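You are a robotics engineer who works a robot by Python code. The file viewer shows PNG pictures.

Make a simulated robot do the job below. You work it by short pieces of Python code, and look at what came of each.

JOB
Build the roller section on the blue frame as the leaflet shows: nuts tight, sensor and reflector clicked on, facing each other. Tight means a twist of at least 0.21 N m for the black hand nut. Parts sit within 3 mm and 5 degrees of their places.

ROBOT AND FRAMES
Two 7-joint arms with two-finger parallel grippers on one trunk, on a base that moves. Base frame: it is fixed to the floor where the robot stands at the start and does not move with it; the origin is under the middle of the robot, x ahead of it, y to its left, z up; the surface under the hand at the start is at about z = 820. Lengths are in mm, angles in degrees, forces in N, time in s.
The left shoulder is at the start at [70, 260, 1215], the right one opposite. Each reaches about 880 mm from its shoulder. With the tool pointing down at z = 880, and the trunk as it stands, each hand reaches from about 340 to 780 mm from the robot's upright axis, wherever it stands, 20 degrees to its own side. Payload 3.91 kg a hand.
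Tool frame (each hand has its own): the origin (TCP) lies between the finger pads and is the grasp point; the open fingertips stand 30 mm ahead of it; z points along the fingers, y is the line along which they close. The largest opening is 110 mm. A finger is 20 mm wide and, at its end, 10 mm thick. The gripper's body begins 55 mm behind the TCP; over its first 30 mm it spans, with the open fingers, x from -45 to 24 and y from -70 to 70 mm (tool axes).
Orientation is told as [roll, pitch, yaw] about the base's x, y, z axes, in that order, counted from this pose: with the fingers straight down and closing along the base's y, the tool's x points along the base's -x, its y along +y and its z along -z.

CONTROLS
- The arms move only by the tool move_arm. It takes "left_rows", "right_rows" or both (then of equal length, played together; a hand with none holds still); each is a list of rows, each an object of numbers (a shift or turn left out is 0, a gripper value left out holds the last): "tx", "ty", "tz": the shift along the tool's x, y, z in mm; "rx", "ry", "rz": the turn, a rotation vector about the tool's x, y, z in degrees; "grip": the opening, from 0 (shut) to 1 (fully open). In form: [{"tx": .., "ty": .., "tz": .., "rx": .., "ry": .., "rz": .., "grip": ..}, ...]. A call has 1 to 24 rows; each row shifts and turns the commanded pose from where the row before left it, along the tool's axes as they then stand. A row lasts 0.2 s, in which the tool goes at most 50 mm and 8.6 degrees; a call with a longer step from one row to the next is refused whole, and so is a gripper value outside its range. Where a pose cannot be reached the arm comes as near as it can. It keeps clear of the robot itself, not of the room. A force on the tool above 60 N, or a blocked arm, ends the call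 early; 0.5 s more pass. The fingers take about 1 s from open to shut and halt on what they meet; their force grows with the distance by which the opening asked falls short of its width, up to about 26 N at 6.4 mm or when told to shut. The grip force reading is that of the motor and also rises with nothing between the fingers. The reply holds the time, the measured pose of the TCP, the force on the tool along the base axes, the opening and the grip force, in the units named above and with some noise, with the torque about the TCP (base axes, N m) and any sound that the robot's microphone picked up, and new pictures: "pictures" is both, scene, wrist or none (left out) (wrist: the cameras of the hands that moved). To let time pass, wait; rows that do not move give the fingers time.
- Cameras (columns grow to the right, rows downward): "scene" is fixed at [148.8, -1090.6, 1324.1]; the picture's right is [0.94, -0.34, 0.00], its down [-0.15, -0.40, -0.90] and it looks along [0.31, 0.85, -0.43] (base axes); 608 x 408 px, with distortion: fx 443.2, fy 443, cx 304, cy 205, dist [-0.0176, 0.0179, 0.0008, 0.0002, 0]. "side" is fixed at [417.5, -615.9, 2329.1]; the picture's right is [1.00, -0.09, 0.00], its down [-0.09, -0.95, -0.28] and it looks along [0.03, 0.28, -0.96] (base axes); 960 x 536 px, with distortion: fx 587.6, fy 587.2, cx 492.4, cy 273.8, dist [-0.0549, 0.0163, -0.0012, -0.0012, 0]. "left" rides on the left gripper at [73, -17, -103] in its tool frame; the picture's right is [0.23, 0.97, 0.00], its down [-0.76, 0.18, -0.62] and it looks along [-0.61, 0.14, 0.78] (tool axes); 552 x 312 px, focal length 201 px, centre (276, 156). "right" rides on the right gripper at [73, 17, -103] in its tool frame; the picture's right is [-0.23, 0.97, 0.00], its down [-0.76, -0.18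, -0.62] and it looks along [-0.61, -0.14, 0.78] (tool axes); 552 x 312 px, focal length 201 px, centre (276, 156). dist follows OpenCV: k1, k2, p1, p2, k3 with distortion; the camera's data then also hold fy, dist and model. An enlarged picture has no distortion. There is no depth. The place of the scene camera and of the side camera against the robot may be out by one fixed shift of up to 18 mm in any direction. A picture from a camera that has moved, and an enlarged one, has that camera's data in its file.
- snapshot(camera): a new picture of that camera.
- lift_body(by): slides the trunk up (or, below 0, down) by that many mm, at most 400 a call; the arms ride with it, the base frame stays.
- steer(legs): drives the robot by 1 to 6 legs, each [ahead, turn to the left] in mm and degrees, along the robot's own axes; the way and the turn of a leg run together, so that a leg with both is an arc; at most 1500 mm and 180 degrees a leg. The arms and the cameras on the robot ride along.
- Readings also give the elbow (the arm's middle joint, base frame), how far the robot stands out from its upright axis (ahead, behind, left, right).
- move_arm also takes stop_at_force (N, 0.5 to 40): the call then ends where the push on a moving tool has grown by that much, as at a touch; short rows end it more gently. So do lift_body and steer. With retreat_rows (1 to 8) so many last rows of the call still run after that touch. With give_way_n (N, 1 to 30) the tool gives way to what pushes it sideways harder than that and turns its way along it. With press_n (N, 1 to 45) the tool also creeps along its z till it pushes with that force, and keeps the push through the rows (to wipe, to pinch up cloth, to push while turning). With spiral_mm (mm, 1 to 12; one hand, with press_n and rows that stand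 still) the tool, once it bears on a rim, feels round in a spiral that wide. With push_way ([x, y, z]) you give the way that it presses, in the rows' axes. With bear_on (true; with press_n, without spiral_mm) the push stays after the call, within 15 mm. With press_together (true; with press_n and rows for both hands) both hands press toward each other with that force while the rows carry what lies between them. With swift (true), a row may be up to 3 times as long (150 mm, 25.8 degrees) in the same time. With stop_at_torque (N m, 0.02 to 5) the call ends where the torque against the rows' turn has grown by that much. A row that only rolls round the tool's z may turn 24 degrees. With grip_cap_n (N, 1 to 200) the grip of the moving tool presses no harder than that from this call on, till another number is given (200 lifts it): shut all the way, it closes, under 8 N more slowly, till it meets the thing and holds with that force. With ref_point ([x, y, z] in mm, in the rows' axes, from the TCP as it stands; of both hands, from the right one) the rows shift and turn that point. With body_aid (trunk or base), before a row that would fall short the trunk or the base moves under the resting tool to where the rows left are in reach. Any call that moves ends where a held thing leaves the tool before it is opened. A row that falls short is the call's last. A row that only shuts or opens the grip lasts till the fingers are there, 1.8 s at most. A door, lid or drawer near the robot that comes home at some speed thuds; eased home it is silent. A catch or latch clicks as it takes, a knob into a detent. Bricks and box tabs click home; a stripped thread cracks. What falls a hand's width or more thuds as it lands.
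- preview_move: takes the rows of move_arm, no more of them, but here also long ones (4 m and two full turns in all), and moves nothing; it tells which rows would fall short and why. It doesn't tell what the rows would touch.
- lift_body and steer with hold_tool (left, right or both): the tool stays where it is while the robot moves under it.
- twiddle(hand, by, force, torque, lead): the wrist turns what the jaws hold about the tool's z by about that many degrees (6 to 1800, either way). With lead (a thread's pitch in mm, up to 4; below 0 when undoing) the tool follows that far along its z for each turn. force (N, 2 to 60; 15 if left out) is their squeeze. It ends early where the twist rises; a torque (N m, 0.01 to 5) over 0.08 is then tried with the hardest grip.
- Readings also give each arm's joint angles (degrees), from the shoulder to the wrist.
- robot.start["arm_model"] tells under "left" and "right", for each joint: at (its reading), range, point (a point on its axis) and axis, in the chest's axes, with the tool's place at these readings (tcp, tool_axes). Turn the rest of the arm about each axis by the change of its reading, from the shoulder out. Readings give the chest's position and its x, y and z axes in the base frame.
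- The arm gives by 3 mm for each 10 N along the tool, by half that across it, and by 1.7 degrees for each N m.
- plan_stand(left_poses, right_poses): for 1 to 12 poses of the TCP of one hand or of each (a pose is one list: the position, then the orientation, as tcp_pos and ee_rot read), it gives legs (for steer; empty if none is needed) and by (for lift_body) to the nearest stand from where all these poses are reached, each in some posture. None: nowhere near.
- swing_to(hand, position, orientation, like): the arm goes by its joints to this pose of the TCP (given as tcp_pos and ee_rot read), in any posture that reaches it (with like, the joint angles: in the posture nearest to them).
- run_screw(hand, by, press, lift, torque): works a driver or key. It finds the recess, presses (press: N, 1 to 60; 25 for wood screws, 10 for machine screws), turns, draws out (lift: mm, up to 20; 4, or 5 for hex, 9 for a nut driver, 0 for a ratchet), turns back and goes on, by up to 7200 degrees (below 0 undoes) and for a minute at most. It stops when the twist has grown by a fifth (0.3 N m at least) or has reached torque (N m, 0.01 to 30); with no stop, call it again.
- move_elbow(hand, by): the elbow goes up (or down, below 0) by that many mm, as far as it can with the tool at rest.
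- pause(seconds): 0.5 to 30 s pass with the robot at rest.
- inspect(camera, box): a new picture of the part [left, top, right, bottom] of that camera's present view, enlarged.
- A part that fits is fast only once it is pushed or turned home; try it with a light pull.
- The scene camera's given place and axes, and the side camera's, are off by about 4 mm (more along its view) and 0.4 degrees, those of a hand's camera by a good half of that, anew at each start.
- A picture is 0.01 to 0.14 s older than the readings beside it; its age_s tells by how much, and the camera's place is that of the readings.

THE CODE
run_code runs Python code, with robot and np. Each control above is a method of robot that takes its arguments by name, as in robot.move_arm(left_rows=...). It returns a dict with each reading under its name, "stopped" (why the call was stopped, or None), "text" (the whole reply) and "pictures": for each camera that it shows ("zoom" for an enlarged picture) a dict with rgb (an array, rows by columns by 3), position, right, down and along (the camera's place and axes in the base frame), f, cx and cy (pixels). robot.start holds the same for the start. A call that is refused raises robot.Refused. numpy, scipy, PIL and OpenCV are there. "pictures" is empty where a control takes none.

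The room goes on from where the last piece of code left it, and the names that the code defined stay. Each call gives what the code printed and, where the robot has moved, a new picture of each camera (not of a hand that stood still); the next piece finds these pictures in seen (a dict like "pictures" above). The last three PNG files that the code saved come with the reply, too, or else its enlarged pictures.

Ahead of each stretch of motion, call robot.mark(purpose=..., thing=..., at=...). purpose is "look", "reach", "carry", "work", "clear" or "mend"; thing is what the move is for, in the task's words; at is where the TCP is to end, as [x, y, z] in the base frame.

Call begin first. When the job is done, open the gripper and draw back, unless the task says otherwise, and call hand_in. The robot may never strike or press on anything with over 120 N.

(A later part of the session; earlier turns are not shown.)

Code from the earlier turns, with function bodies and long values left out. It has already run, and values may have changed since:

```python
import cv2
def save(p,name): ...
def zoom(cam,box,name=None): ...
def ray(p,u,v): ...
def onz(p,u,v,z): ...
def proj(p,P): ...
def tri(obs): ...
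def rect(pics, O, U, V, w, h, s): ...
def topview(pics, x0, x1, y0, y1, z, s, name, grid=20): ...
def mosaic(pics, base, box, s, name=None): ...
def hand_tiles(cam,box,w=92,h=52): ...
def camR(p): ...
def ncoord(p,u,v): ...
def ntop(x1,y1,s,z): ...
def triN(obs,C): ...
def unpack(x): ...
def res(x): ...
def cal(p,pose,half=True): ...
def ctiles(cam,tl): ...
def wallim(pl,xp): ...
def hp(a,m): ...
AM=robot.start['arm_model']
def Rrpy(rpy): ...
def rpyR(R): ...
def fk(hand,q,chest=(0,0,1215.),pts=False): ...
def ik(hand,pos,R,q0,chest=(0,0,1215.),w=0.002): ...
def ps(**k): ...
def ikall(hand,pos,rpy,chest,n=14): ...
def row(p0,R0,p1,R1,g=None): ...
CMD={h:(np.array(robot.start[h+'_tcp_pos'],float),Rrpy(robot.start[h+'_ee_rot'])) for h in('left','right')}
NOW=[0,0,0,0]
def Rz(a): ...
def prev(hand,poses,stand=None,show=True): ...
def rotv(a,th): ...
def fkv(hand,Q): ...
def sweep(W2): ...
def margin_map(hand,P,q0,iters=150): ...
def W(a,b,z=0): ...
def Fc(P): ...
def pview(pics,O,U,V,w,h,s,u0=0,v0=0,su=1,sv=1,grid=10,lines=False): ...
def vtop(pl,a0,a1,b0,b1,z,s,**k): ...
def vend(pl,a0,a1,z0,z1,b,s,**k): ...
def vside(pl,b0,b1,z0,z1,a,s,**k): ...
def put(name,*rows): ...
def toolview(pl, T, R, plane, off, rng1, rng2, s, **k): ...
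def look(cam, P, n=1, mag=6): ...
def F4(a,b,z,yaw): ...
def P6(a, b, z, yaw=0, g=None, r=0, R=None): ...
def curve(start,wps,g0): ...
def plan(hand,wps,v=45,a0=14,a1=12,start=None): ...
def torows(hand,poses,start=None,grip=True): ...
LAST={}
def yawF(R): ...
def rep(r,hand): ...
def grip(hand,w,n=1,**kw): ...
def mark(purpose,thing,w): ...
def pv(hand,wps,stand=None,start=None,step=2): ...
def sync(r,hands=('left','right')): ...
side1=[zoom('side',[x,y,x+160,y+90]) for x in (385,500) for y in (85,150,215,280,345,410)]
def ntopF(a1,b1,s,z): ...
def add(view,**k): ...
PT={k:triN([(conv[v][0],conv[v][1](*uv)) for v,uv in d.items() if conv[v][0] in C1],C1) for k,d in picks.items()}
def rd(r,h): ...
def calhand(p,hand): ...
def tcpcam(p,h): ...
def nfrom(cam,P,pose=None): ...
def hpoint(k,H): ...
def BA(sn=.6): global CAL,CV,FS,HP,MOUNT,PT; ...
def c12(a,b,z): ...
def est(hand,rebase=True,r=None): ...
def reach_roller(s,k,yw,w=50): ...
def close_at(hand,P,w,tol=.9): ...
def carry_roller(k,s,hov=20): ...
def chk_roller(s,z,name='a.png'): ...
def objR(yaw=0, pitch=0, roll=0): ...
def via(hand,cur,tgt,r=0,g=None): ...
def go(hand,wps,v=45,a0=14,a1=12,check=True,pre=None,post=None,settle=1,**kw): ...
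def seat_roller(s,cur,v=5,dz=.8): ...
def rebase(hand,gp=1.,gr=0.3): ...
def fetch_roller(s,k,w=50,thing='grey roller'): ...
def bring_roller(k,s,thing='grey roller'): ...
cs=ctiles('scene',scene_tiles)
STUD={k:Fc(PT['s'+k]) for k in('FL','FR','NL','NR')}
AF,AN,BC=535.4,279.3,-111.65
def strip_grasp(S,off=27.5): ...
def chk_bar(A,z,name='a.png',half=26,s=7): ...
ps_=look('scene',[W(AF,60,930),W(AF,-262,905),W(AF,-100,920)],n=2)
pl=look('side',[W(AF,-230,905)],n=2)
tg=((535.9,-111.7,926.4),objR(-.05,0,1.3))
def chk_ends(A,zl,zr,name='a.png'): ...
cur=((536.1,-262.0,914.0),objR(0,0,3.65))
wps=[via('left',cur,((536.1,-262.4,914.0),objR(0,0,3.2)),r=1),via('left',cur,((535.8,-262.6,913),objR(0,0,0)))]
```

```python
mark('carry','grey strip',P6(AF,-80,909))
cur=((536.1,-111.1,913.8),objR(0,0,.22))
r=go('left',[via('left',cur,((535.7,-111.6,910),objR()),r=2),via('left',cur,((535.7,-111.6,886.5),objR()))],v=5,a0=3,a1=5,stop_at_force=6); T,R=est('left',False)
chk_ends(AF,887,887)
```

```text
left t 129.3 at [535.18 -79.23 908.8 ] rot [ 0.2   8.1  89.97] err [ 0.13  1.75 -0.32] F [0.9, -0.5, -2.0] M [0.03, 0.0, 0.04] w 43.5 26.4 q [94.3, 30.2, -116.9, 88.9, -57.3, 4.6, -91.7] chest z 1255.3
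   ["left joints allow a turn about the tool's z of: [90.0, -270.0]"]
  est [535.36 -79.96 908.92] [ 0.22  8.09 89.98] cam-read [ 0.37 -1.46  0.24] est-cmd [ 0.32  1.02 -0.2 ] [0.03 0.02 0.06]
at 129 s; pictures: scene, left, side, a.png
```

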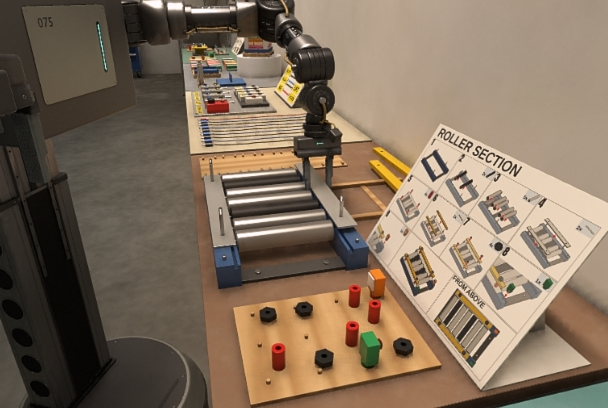

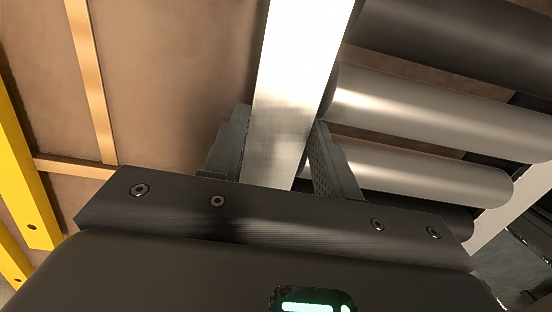

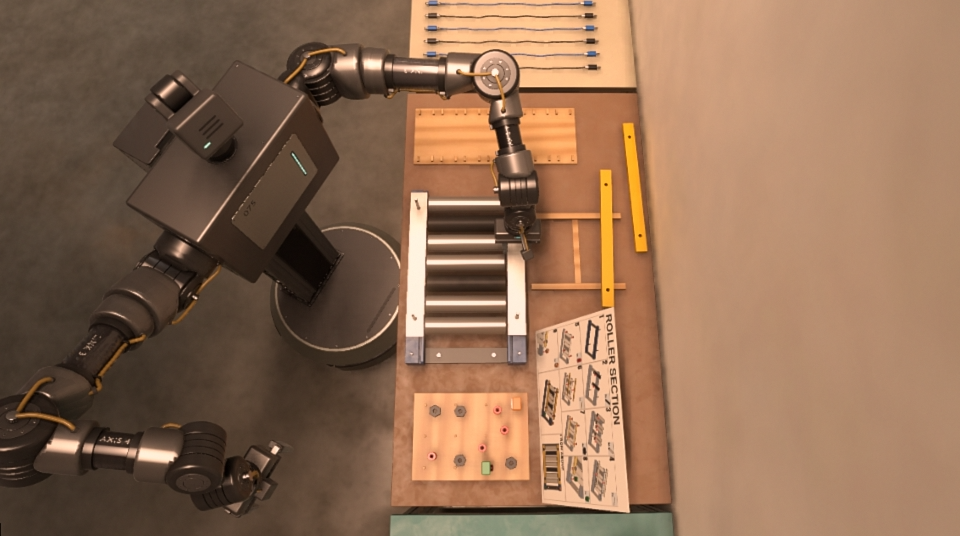

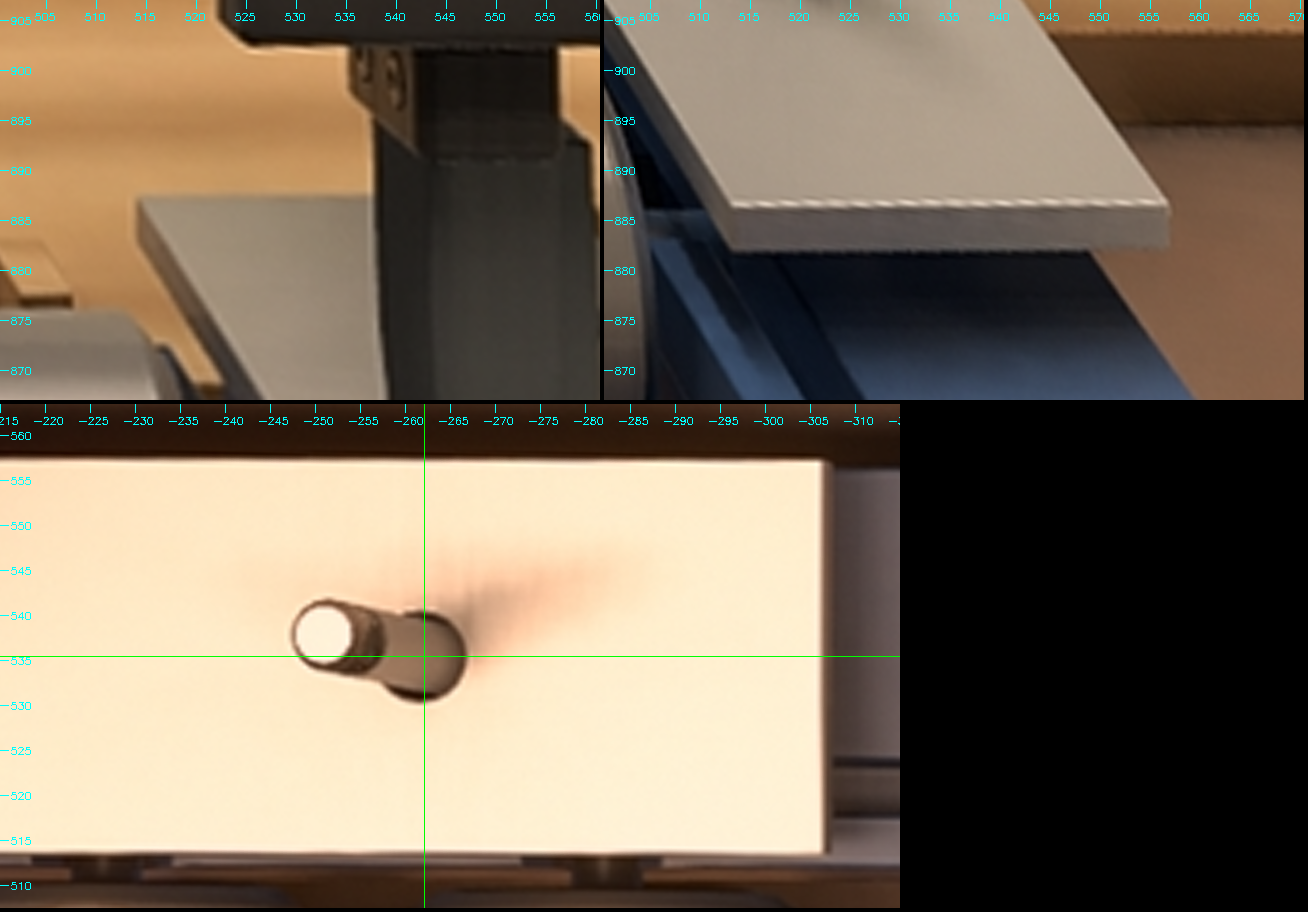

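```python
cd1=ctiles('side',side1)
put('a.png',vtop(cd1,300,560,-645,-450,863,5.5,grid=10))
PARTS={k:Fc(PT[k]) for k in('sp1','sp2','sp3','sp4','n1','n2','n3','n4','pF','pN')}
PARTS['sen']=np.array([456.5,-622,872]);PARTS['ref']=np.array([532,-472,872])
keys=list(STUD)+list(PARTS); pts=[]
for k in STUD: pts+=[W(*STUD[k][:2],z) for z in(915,1010)]
for k in PARTS: pts+=[W(*PARTS[k][:2],z) for z in((900,950) if k[0]=='p' else (860,950))]
pts=np.array(pts); cand=[(bx,0,hd,tz) for bx in(-83,-40,0) for hd in(-5,0,5,10,15) for tz in(100,150,200)]
P=np.concatenate([(pts-[bx,by,1215+tz])@Rz(hd) for bx,by,hd,tz in cand])
Q,M,j=margin_map('left',P*[1,-1,1],AM['left']['at'])
M=M.reshape(len(cand),-1,2).min(2); print(keys)
for c,m in zip(cand,M): print(c,m.astype(int))
```

```text
['FL', 'FR', 'NL', 'NR', 'sp1', 'sp2', 'sp3', 'sp4', 'n1', 'n2', 'n3', 'n4', 'pF', 'pN', 'sen', 'ref']
(-83, 0, -5, 100) [-1 21 10  5 21 21 21 18 19 21 20 -1 22 12 20 21]
(-83, 0, -5, 150) [-1 22 10 10 24 22 24 25 24 24 25 -1 24 19 17 18]
(-83, 0, -5, 200) [-1 24 10 16 27 -1 25 30 29 28 29 -1 26 26 -1 -1]
(-83, 0, 0, 100) [ 6 21 14  1 21 21 20 16 17 19 19  5 22  9 20 21]
(-83, 0, 0, 150) [ 1 22 14  6 25 24 25 25 24 24 25 -1 24 15 25 24]
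(-83, 0, 0, 200) [-1 24 14 12 28 18 29 32 30 29 30 -1 27 23 11 15]
(-83, 0, 5, 100) [17 20 18 -1 20 20 19 15 15 18 17 20 22  6 19 21]
(-83, 0, 5, 150) [14 22 18  2 25 25 25 26 24 24 25  5 24 12 25 24]
(-83, 0, 5, 200) [ 7 24 18  8 29 29 30 35 32 30 32 -1 27 20 23 28]
(-83, 0, 10, 100) [22 19 20 -1 19 19 17 18 14 15 16 20 21  3 18 20]
(-83, 0, 10, 150) [22 21 22 -1 25 25 25 32 27 25 27 18 25 10 26 25]
(-83, 0, 10, 200) [20 24 22  5 30 30 32 42 36 32 35 -1 28 18 30 29]
(-83, 0, 15, 100) [22 17 15 -1 17 18 16 33 19 15 18 19 20  1 17 19]
(-83, 0, 15, 150) [23 20 19 -1 25 26 27 44 31 27 32 26 25  8 28 25]
(-83, 0, 15, 200) [24 24 23  2 32 32 35 47 37 36 42 -1 29 16 35 31]
(-40, 0, -5, 100) [ 4 21  9 -1 21 21 20 17 18 20 19 20 22  5 20 21]
(-40, 0, -5, 150) [ 1 23  8  2 25 24 25 25 24 24 25  5 24 12 25 24]
(-40, 0, -5, 200) [-1 24  9  9 28 28 29 31 29 29 30 -1 27 19 25 27]
(-40, 0, 0, 100) [14 21 12 -1 20 20 19 15 16 18 17 20 22  2 19 21]
(-40, 0, 0, 150) [12 22 12 -1 25 25 25 26 24 24 25 22 25  9 25 25]
(-40, 0, 0, 200) [ 7 24 12  5 29 29 30 34 31 30 31 -1 27 17 30 28]
(-40, 0, 5, 100) [22 20 15 -1 19 19 18 16 14 16 15 20 21 -1 18 20]
(-40, 0, 5, 150) [20 22 15 -1 25 25 25 30 26 24 26 25 24  6 25 25]
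(-40, 0, 5, 200) [18 24 15  2 30 30 31 40 35 31 34 15 28 14 32 29]
(-40, 0, 10, 100) [23 18 13 -1 17 18 16 27 17 14 16 19 20 -1 17 19]
(-40, 0, 10, 150) [24 21 18 -1 25 25 26 40 27 26 30 26 24  4 27 25]
(-40, 0, 10, 200) [24 24 18 -1 31 31 34 49 33 35 39 24 28 13 34 30]
(-40, 0, 15, 100) [23 16  9 -1 15 16 16 10 21 17 27 18 19 -1 17 17]
(-40, 0, 15, 150) [24 20 14 -1 25 26 30 42 26 32 39 27 24  3 30 25]
(-40, 0, 15, 200) [24 23 19 -1 33 34 39  4 32 40 49 30 29 11 40 32]
(0, 0, -5, 100) [10 22  6 -1 21 21 19 15 16 18 18 20 22 -1 20 21]
(0, 0, -5, 150) [ 8 23  6 -1 24 25 25 25 24 24 25 24 25  6 25 25]
(0, 0, -5, 200) [ 5 24  6  2 28 28 29 33 30 29 31 14 27 14 30 28]
(0, 0, 0, 100) [17 21  9 -1 19 20 18 15 14 17 16 20 22 -1 18 21]
(0, 0, 0, 150) [16 22  8 -1 24 25 25 28 25 24 25 25 24  3 25 25]
(0, 0, 0, 200) [14 24  9 -1 29 29 31 37 32 31 33 26 27 12 31 28]
(0, 0, 5, 100) [24 19 11 -1 18 18 16 22 15 14 15 19 21 -1 17 19]
(0, 0, 5, 150) [23 21 11 -1 24 25 25 36 23 25 28 25 24  2 26 25]
(0, 0, 5, 200) [22 24 11 -1 30 31 33 45 30 33 37 31 28 10 33 29]
(0, 0, 10, 100) [24 18  9 -1 16 16 15 28 17 15 22 17 20 -1 16 18]
(0, 0, 10, 150) [24 20 13 -1 25 25 28 39 22 29 35 26 24  0 28 25]
(0, 0, 10, 200) [24 23 14 -1 32 33 37 30 29 37 45 33 29  9 37 31]
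(0, 0, 15, 100) [24 15  5 -1 15 15 22 11 16 24 22 16 18 -1 23 16]
(0, 0, 15, 150) [24 19  9 -1 27 27 35  7 22 29 44 28 24  0 36 25]
(0, 0, 15, 200) [24 23 15 -1 36 37 45  9 28 35 18 37 30  8 46 33]
at 129 s; pictures: a.png
```

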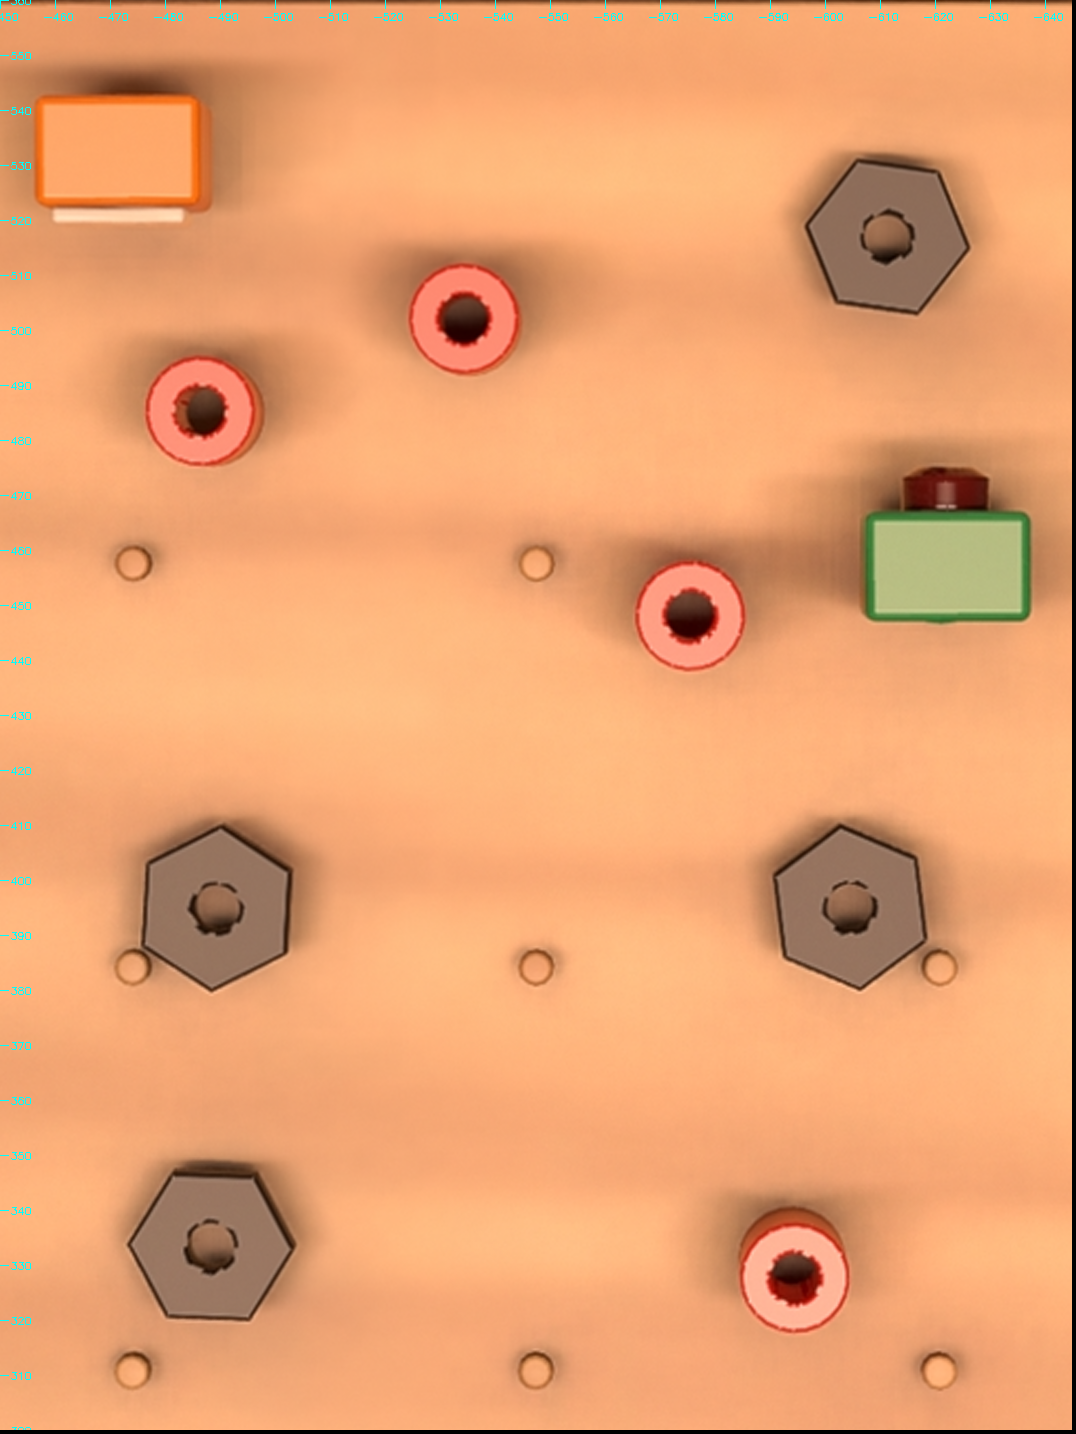

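```python
mark('clear','grey strip',CMD['left'][0]+[0,0,150]); grip('left',56)
r=robot.lift_body(by=150,hold_tool='right'); rep(r,'left'); sync(r)
mark('reach','red spacer',P6(*PARTS['sp1'][:2],876))
r=robot.steer(legs=[[0,6-NOW[2]]]); sync(r); rep(r,'right'); rep(r,'left')
chk_bar(AF,874.6,s=6)
```

```text
left t 130.0 at [535.13 -79.84 910.  ] rot [ 0.2   8.1  89.97] err [0.08 1.14 0.88] F [0.6, 0.0, -0.2] M [0.0, 0.01, 0.03] w 55.9 0.0 q [94.3, 30.2, -116.9, 88.8, -57.3, 4.7, -91.8] chest z 1255.3
   ['left_mean force: [-0.18, -0.28, -0.88]', 'right_mean force: [0.0, 0.05, -0.06]', "left joints allow a turn about the tool's z of: [90.0, -270.0]"]
left t 132.8 at [ 535.48  -79.31 1058.3 ] rot [ 0.2   8.1  89.97] err [  0.44   1.68 149.18] F [0.5, -0.4, -0.1] M [-0.01, -0.01, -0.01] w 55.9 0.1 q [94.3, 30.1, -117.2, 88.8, -57.0, 4.8, -91.7] chest z 1407.9
stand [-82.9  -0.5 -33.9 192.9] [-85.0, 4.3, -34.2] None
stand [-81.2   1.1   6.7 191.8] [-83.6, 2.8, 7.0] None
right t 135.6 at [ 418.62 -394.12 1169.4 ] rot [ 0.    0.   11.57] err [0. 0. 0.] F [0.6, 0.0, 0.7] M [-0.02, -0.02, -0.02] w 110.0 0.0 q [-38.1, 124.4, 15.6, 117.0, -54.0, 11.9, 137.2] chest z 1406.8
left t 135.6 at [ 433.84  340.47 1057.7 ] rot [  0.2    7.9  130.57] err [0. 0. 0.] F [0.1, 0.7, -0.8] M [0.0, 0.0, 0.01] w 55.9 0.0 q [94.4, 30.1, -117.2, 88.8, -57.1, 4.8, -91.7] chest z 1406.8
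at 136 s; pictures: scene, right, left, side, a.png
```

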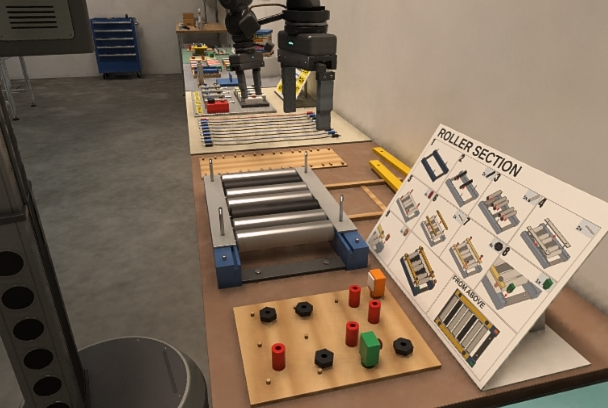

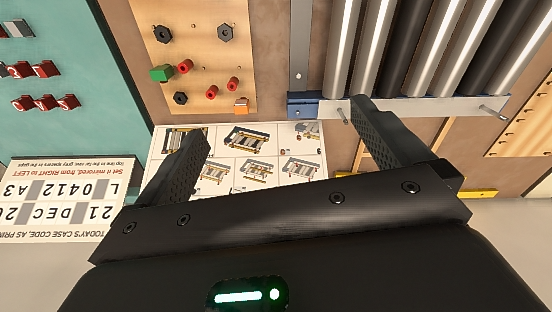

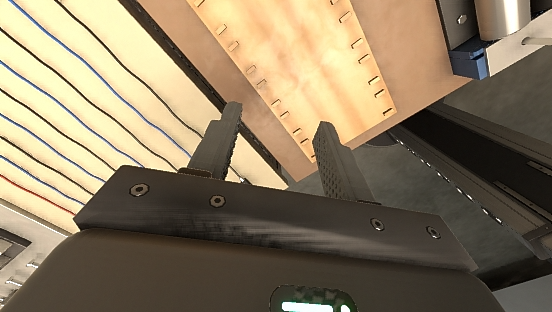

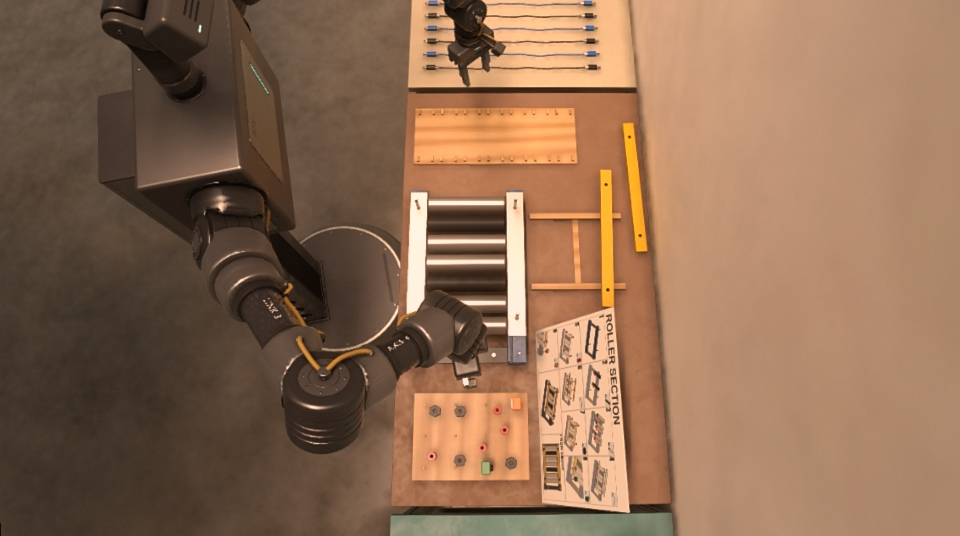

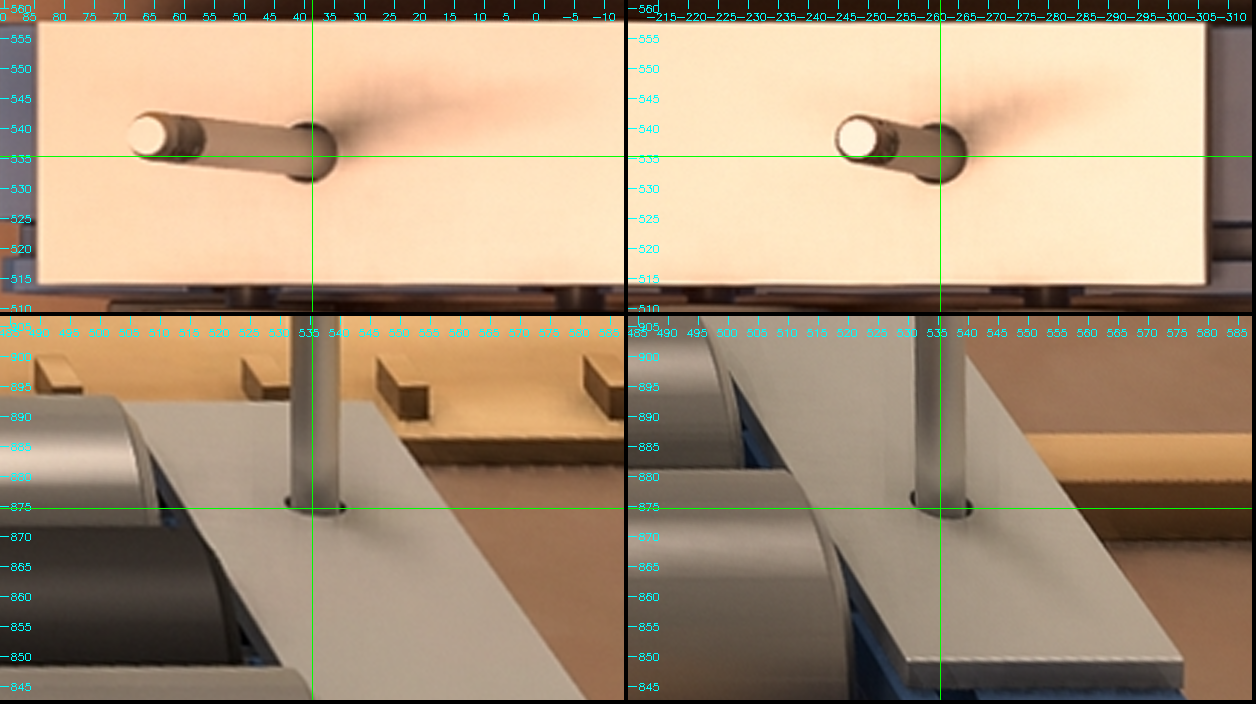

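```python
rebase('right',1,.5)
SP={'sp1':(485.3,-486.5),'sp2':(502.1,-534.4),'sp3':(448.2,-575.4),'sp4':(327.8,-594.4)}
for yw in(0,25,45):
  for s,k in(('sp1','FL'),('sp2','FR'),('sp3','NL'),('sp4','NR')):
    a,b=SP[s];A,B=STUD[k][:2]
    print(yw,s,end=' ')
    pv('right',[P6(a,b,930,yw,r=20),P6(a,b,876,yw),P6(a,b,930,yw,r=20),P6((a+A)/2+20,-400,1020,yw,r=80),P6(A,B,1020,yw,r=15),P6(A,B,922,yw)])
ims=[];ims2=[]
for k in('FL','FR','NL','NR'):
    A,B,_=STUD[k]
    if k!='FR' or 1:
        i1=vtop(look('side',W(A,B,936.4),n=3),A-10,A+10,B-10,B+10,936.4,16,grid=2); i2=vend(look('scene',W(A,B,925),n=3),A-10,A+10,915,942,B,16,grid=2)
        for i in(i1,i2): cv2.line(i,(160,0),(160,999),(0,255,0),1)
        cv2.line(i1,(0,160),(999,160),(0,255,0),1); ims.append(i1); ims2.append(i2)
put('a.png',ims,ims2); print(STUD)
```

```text
est [ 418.68 -393.62 1169.29] [ 0.02  0.04 11.58] cam-read [ 0.13  0.98 -0.21] est-cmd [ 0.07  0.49 -0.11] [0.02 0.04 0.01]
0 sp1 right hand would fall short: row 3, 4, 5, 6, 7, 8, 9, 10, 11, 12, 13 (row 3: joint 1 at its end (1 is at the shoulder); short by 36.0 mm and 1.0 degrees; another posture of the arm reaches the last pose; with body_aid the robot looks for a place from which the rows are in reach)
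0 sp2 right hand would fall short: row 4, 5, 6, 7, 8, 9, 10, 11 (row 4: joint 1 at its end (1 is at the shoulder); short by 64.0 mm and 3.0 degrees; another posture of the arm reaches the last pose; with body_aid the robot looks for a place from which the rows are in reach)
0 sp3 right hand would fall short: row 4, 5, 6, 7, 10, 11, 12, 13, 14, 15 (row 4: joint 1 at its end (1 is at the shoulder); short by 37.0 mm and 1.0 degrees; another posture of the arm reaches the last pose; with body_aid the robot looks for a place from which the rows are in reach)
0 sp4 right hand would fall short: row 5, 6, 10, 11, 12 (row 5: joint 1 at its end (1 is at the shoulder); short by 44.0 mm and 1.0 degrees; another posture of the arm reaches the last pose; with body_aid the robot looks for a place from which the rows are in reach)
25 sp1 right hand would fall short: row 3, 4, 5, 6, 7, 8, 9, 10, 11, 12, 13 (row 3: joint 1 at its end (1 is at the shoulder); short by 36.0 mm and 2.0 degrees; another posture of the arm reaches the last pose; with body_aid the robot looks for a place from which the rows are in reach)
25 sp2 right hand would fall short: row 4, 5, 6, 7, 8, 9, 10, 11 (row 4: joint 1 at its end (1 is at the shoulder); short by 64.0 mm and 3.0 degrees; another posture of the arm reaches the last pose; with body_aid the robot looks for a place from which the rows are in reach)
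25 sp3 right hand would fall short: row 4, 5, 6, 7, 10, 11, 12, 13, 14, 15 (row 4: joint 1 at its end (1 is at the shoulder); short by 37.0 mm and 2.0 degrees; another posture of the arm reaches the last pose; with body_aid the robot looks for a place from which the rows are in reach)
25 sp4 right hand would fall short: row 5, 6, 10, 11, 12 (row 5: joint 1 at its end (1 is at the shoulder); short by 44.0 mm and 2.0 degrees; another posture of the arm reaches the last pose; with body_aid the robot looks for a place from which the rows are in reach)
45 sp1 right hand would fall short: row 3, 4, 5, 6, 7, 8, 9, 10, 11, 12, 13 (row 3: joint 1 at its end (1 is at the shoulder); short by 36.0 mm and 4.0 degrees; another posture of the arm reaches the last pose; with body_aid the robot looks for a place from which the rows are in reach)
45 sp2 right hand would fall short: row 4, 5, 6, 7, 8, 9, 10, 11 (row 4: joint 1 at its end (1 is at the shoulder); short by 64.0 mm and 7.0 degrees; another posture of the arm reaches the last pose; with body_aid the robot looks for a place from which the rows are in reach)
45 sp3 right hand would fall short: row 4, 5, 6, 7, 10, 11, 12, 13, 14, 15 (row 4: joint 1 at its end (1 is at the shoulder); short by 37.0 mm and 4.0 degrees; another posture of the arm reaches the last pose; with body_aid the robot looks for a place from which the rows are in reach)
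45 sp4 right hand would fall short: row 5, 6, 10, 11, 12 (row 5: joint 1 at its end (1 is at the shoulder); short by 44.0 mm and 4.0 degrees; another posture of the arm reaches the last pose; with body_aid the robot looks for a place from which the rows are in reach)
{'FL': array([535.49,  38.81, 936.31]), 'FR': array([ 535.32, -262.23,  936.53]), 'NL': array([279.37,  38.68, 936.26]), 'NR': array([ 279.23, -261.89,  936.34])}
at 136 s; pictures: scene, side, a.png
```

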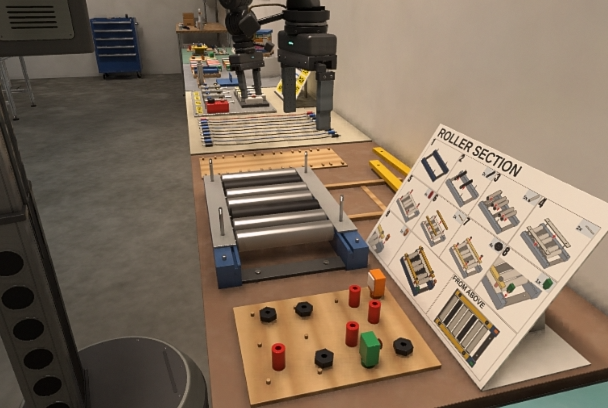

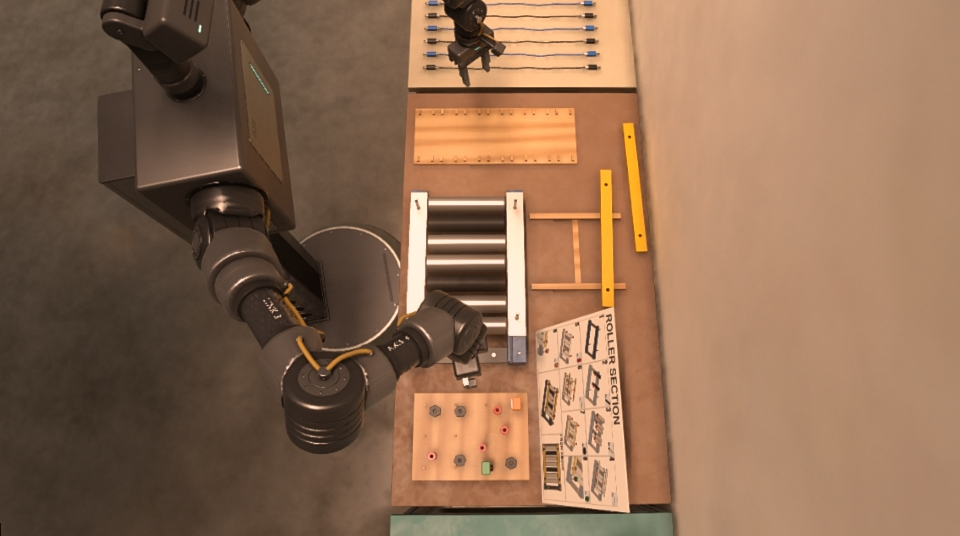

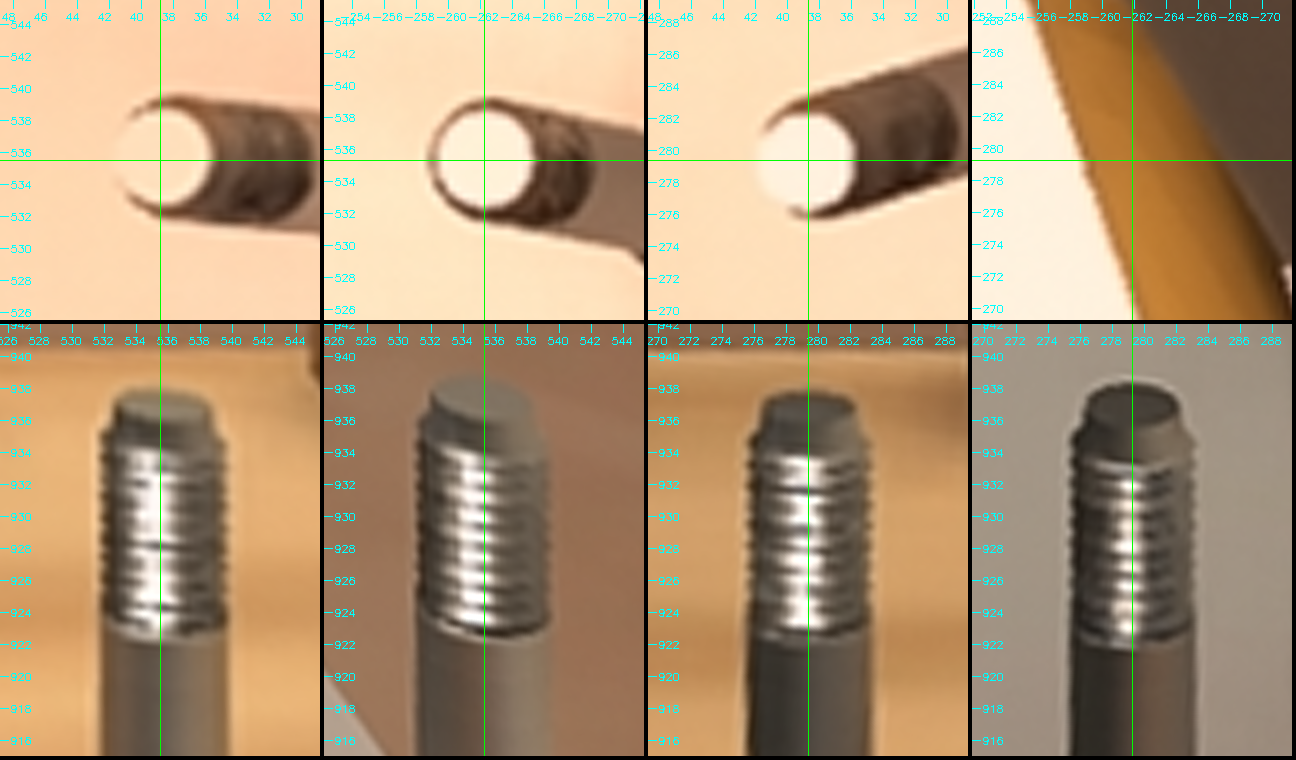

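```python
chest=np.array([NOW[0],NOW[1],1215+NOW[3]])
def to_rel(p,R): return Rz(-NOW[2])@(p-chest),Rz(-NOW[2])@R
def best_q(hand,w):
    p,R=to_rel(w['p'],w['R']); Q,M,j=margin_map('left',np.array([p*[1,-1 if hand=='right' else 1,1]]),AM['left']['at'])
    best=None
    for q7 in(-120,0,120):
        q,e=ik(hand,p,R,np.r_[Q[0,:6],q7],(0,0,0),w=0.01)
        if e<.5 and (best is None or np.abs(q[:6]-Q[0,:6]).sum()<np.abs(best[:6]-Q[0,:6]).sum()): best=q
    return best
q0=np.array(LAST['r']['right_joint angles'])
for yw in(0,30,90):
    w=P6(470,-480,1010,yw); q1=best_q('right',w); print(yw,q1)
    if q1 is None: continue
    for t in np.linspace(0,1,9):
        T,R,Pj=fk('right',q0+(q1-q0)*t,(0,0,0),pts=True); print('   ',Fc(Rz(NOW[2])@T+chest).round(0),(Rz(NOW[2])@R)[:,2].round(2),Fc(Rz(NOW[2])@Pj[3][0]+chest).round(0))
for k in STUD: print(k,best_q('right',P6(*STUD[k][:2],1000,30)),best_q('right',P6(*STUD[k][:2],1000,90)))
for k in SP: print(k,best_q('right',P6(*SP[k],876,30)))
```

```text
0 [  89.16   67.55 -118.64   84.4   -60.68    2.44  119.21]
    [ 419. -394. 1169.] [-0. -0. -1.] [ 258. -515. 1562.]
    [ 409. -479. 1175.] [ 0.06 -0.02 -1.  ] [ 200. -557. 1555.]
    [ 385. -535. 1154.] [ 0.09  0.01 -1.  ] [ 154. -589. 1525.]
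    [ 363. -558. 1112.] [ 0.09  0.07 -0.99] [ 128. -609. 1479.]
    [ 355. -550. 1062.] [ 0.08  0.14 -0.99] [ 127. -615. 1429.]
    [ 364. -524. 1018.] [ 0.05  0.19 -0.98] [ 148. -610. 1387.]
    [ 387. -495.  991.] [ 0.01  0.19 -0.98] [ 186. -594. 1364.]
    [ 423. -476.  987.] [-0.01  0.13 -0.99] [ 232. -571. 1364.]
    [ 470. -480. 1010.] [ 0. -0. -1.] [ 274. -545. 1390.]
30 [  91.62   67.03 -122.72   84.76  -58.93    3.36   90.12]
    [ 419. -394. 1169.] [-0. -0. -1.] [ 258. -515. 1562.]
    [ 408. -480. 1175.] [ 0.06 -0.01 -1.  ] [ 199. -558. 1555.]
    [ 382. -535. 1152.] [ 0.09  0.02 -1.  ] [ 153. -590. 1524.]
    [ 360. -556. 1108.] [ 0.09  0.08 -0.99] [ 127. -609. 1477.]
    [ 353. -546. 1057.] [ 0.08  0.15 -0.99] [ 127. -616. 1427.]
    [ 362. -518. 1013.] [ 0.05  0.2  -0.98] [ 149. -609. 1386.]
    [ 386. -488.  987.] [ 0.01  0.21 -0.98] [ 189. -593. 1363.]
    [ 423. -472.  984.] [-0.01  0.14 -0.99] [ 235. -570. 1366.]
    [ 470. -480. 1010.] [ 0. -0. -1.] [ 277. -543. 1395.]
90 [  86.86   67.97 -114.91   84.09  -62.21    1.59   28.42]
    [ 419. -394. 1169.] [-0. -0. -1.] [ 258. -515. 1562.]
    [ 410. -479. 1176.] [ 0.06 -0.02 -1.  ] [ 201. -557. 1556.]
    [ 387. -535. 1156.] [ 0.09  0.   -1.  ] [ 155. -588. 1525.]
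    [ 366. -560. 1115.] [ 0.1   0.06 -0.99] [ 130. -608. 1480.]
    [ 358. -554. 1066.] [ 0.08  0.12 -0.99] [ 127. -615. 1431.]
    [ 366. -530. 1023.] [ 0.05  0.17 -0.98] [ 147. -610. 1389.]
    [ 389. -500.  995.] [ 0.02  0.18 -0.98] [ 184. -595. 1364.]
    [ 424. -480.  989.] [-0.01  0.12 -0.99] [ 229. -573. 1362.]
    [ 470. -480. 1010.] [-0.  0. -1.] [ 272. -546. 1385.]
FL [  84.93   -1.68 -118.61   52.53  -63.81   12.64  130.1 ] [  90.35   -4.14 -134.38   58.21  -50.37   21.96   81.85]
FR [  89.01   39.56 -120.84   81.79  -58.7     3.53  115.08] [  84.06   41.23 -110.42   80.31  -65.28   -0.42   51.44]
NL [ 100.43  -12.76 -138.53  112.96  -38.83   -7.77 -171.  ] [  88.22   -2.66 -120.63  111.45  -61.79  -12.39  123.11]
NR [  85.08   50.81 -126.1   136.12  -62.12  -29.95  150.38] [  84.35   51.14 -124.92  136.15  -62.98  -29.92   90.43]
sp1 [  68.23   54.98 -117.99   61.02  -43.3     8.92   84.81]
sp2 [  67.82   51.75 -124.49   46.87  -39.56   20.8    81.17]
sp3 [  64.67   61.4  -118.83   55.53  -39.29   15.32   76.4 ]
sp4 [ 44.77  78.37 -98.08  78.08 -36.86   1.3   72.7 ]
at 136 s; pictures: none, as the robot has not moved
```

```python
a,b=SP['sp1']; w=P6(a,b,990,180); q1=best_q('right',w); print(q1)
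for t in np.linspace(0,1,7):
    T,R,Pj=fk('right',q0+(q1-q0)*t,(0,0,0),pts=True); print('   ',Fc(Rz(NOW[2])@T+chest).round(0),end='')
mark('reach','red spacer',P6(a,b,875))
r=robot.swing_to(hand='right',position=[float(x) for x in w['p']],orientation=[float(x) for x in rpyR(w['R'])],like=[float(x) for x in q1])
CMD['right']=(w['p'],w['R']); print(); rep(r,'right'); rebase('right',.7,0)
```

```text
[  79.75   65.47 -108.28   76.56  -62.15    2.05  -66.06]
    [ 419. -394. 1169.]    [ 408. -503. 1170.]    [ 380. -562. 1127.]    [ 366. -567. 1059.]    [ 380. -535.  999.]    [ 421. -499.  972.]    [ 485. -487.  990.]
right t 140.0 at [ 486.17 -487.61  990.3 ] rot [ -0.2   -0.3  179.87] err [ 0.87 -1.11  0.3 ] F [-0.3, 0.2, -0.3] M [-0.01, 0.01, 0.01] w 110.0 0.2 q [78.9, 65.2, -106.7, 75.9, -63.1, 2.1, -66.4] chest z 1406.2
  est [ 486.26 -487.39  989.78] [ -0.16  -0.24 179.85] cam-read [ 0.18  0.45 -1.03] est-cmd [ 0.96 -0.89 -0.22] [-0.16 -0.24 -0.15]
at 140 s; pictures: scene, right, side
```

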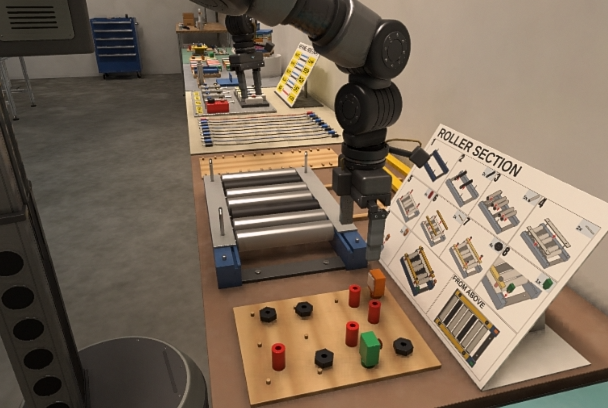

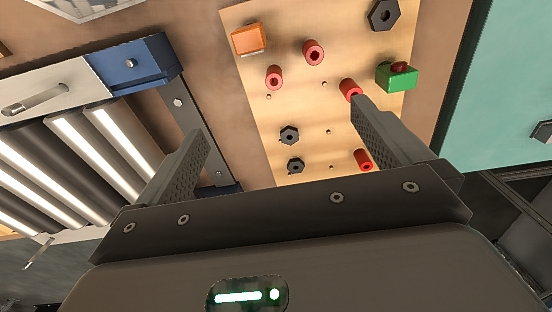

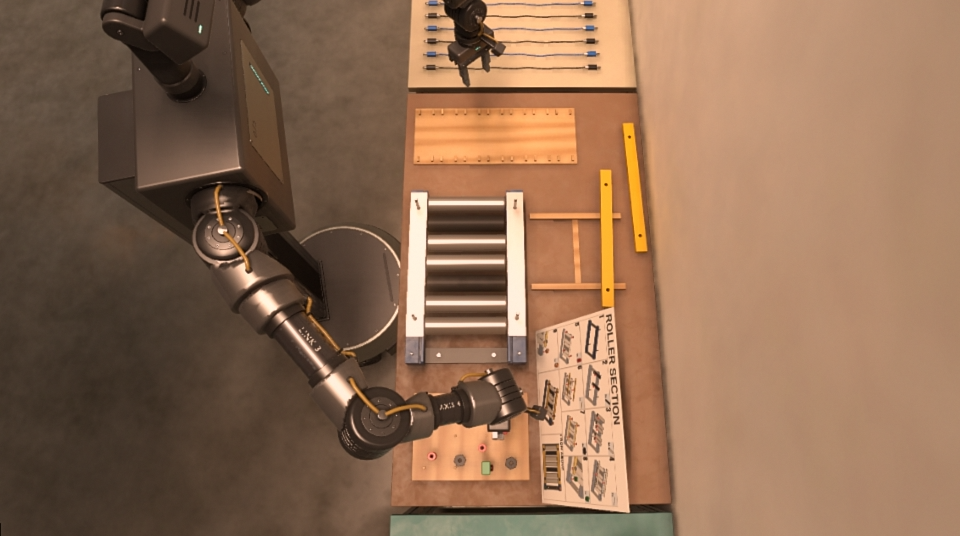

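```python
R2t=hand_tiles('right',[0,0,430,180]); S2r=seen['right']; RD3=LAST['r']
R2=mosaic(R2t,S2r,[0,0,430,180],4.2,'a.png')
ch=[calhand(p,'right') for p in R2t]
def cross(im,u=None,v=None):
    h,w=im.shape[:2]; u=w//2 if u is None else int(round(u)); v=h//2 if v is None else int(round(v)); cv2.line(im,(u,0),(u,h),(0,255,0),1); cv2.line(im,(0,v),(w,v),(0,255,0),1); return im
put('b.png',*[[cross(vtop(ch,P[0]-12,P[0]+12,P[1]-12,P[1]+12,P[2],12,grid=2)) for P in [Fc(PT[k]) for k in ks_]] for ks_ in(('sp1','sp2','sp3','pF','sFR'),('n1','n2','n4','bFR','bNR'))])
```

```text
at 140 s; pictures: a.png, b.png
```

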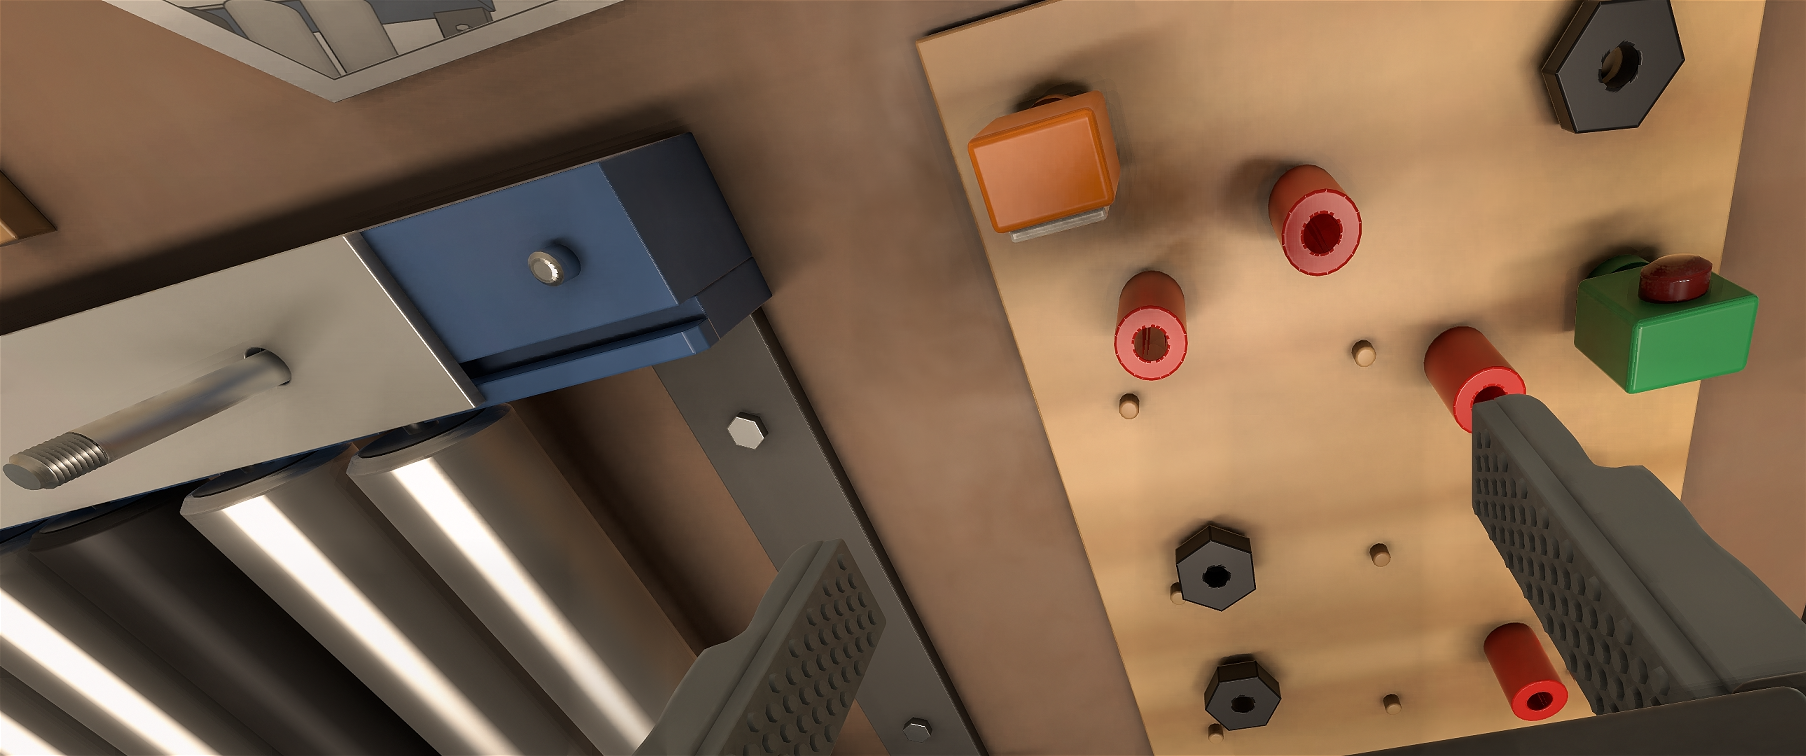

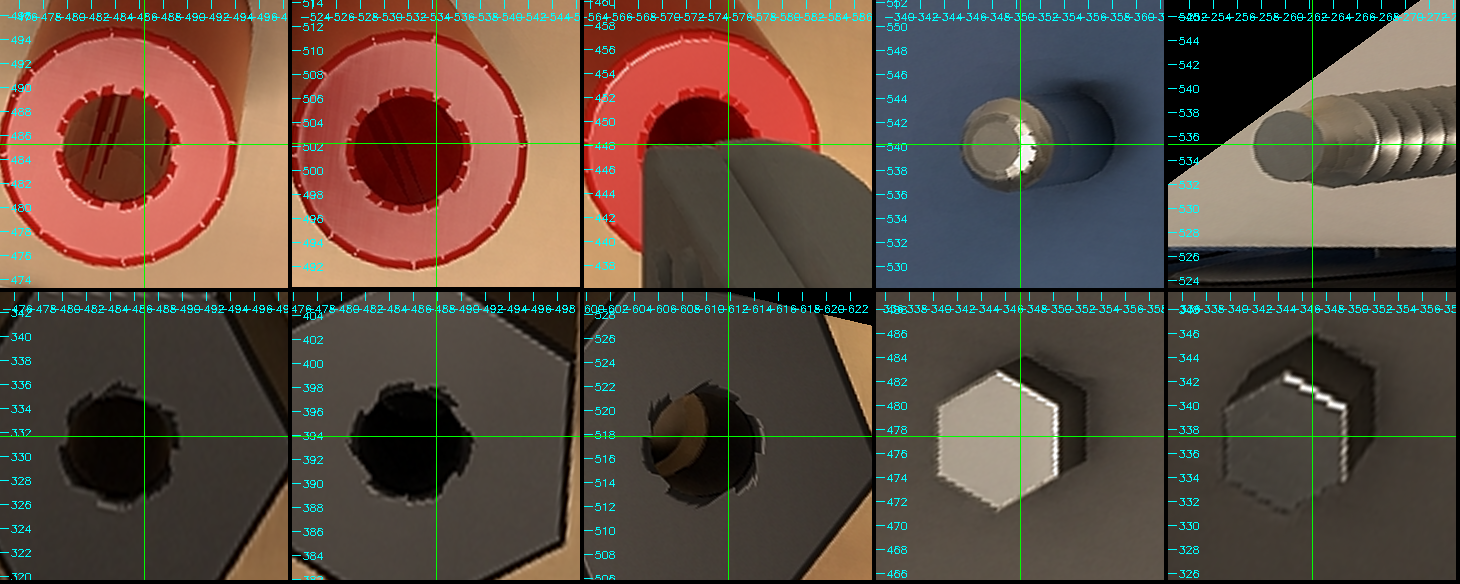

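```python
hr=hand_tiles('right',[100,170,440,250]); chr_=[calhand(p,'right') for p in hr]
Tc,Rc=tcpcam(hr[0],'right')
sc3=look('scene',Tc+[0,0,40],n=2)
put('a.png',toolview(chr_,Tc,Rc,'yz',23,(-70,70),(-90,-40),10),toolview(sc3,Tc,Rc,'xz',74,(-40,40),(-70,40),8)); print(HP)
```

```text
[ 23.04  46.    25.24 -64.71   5.5   18.94 -49.72]
at 140 s; pictures: a.png
```

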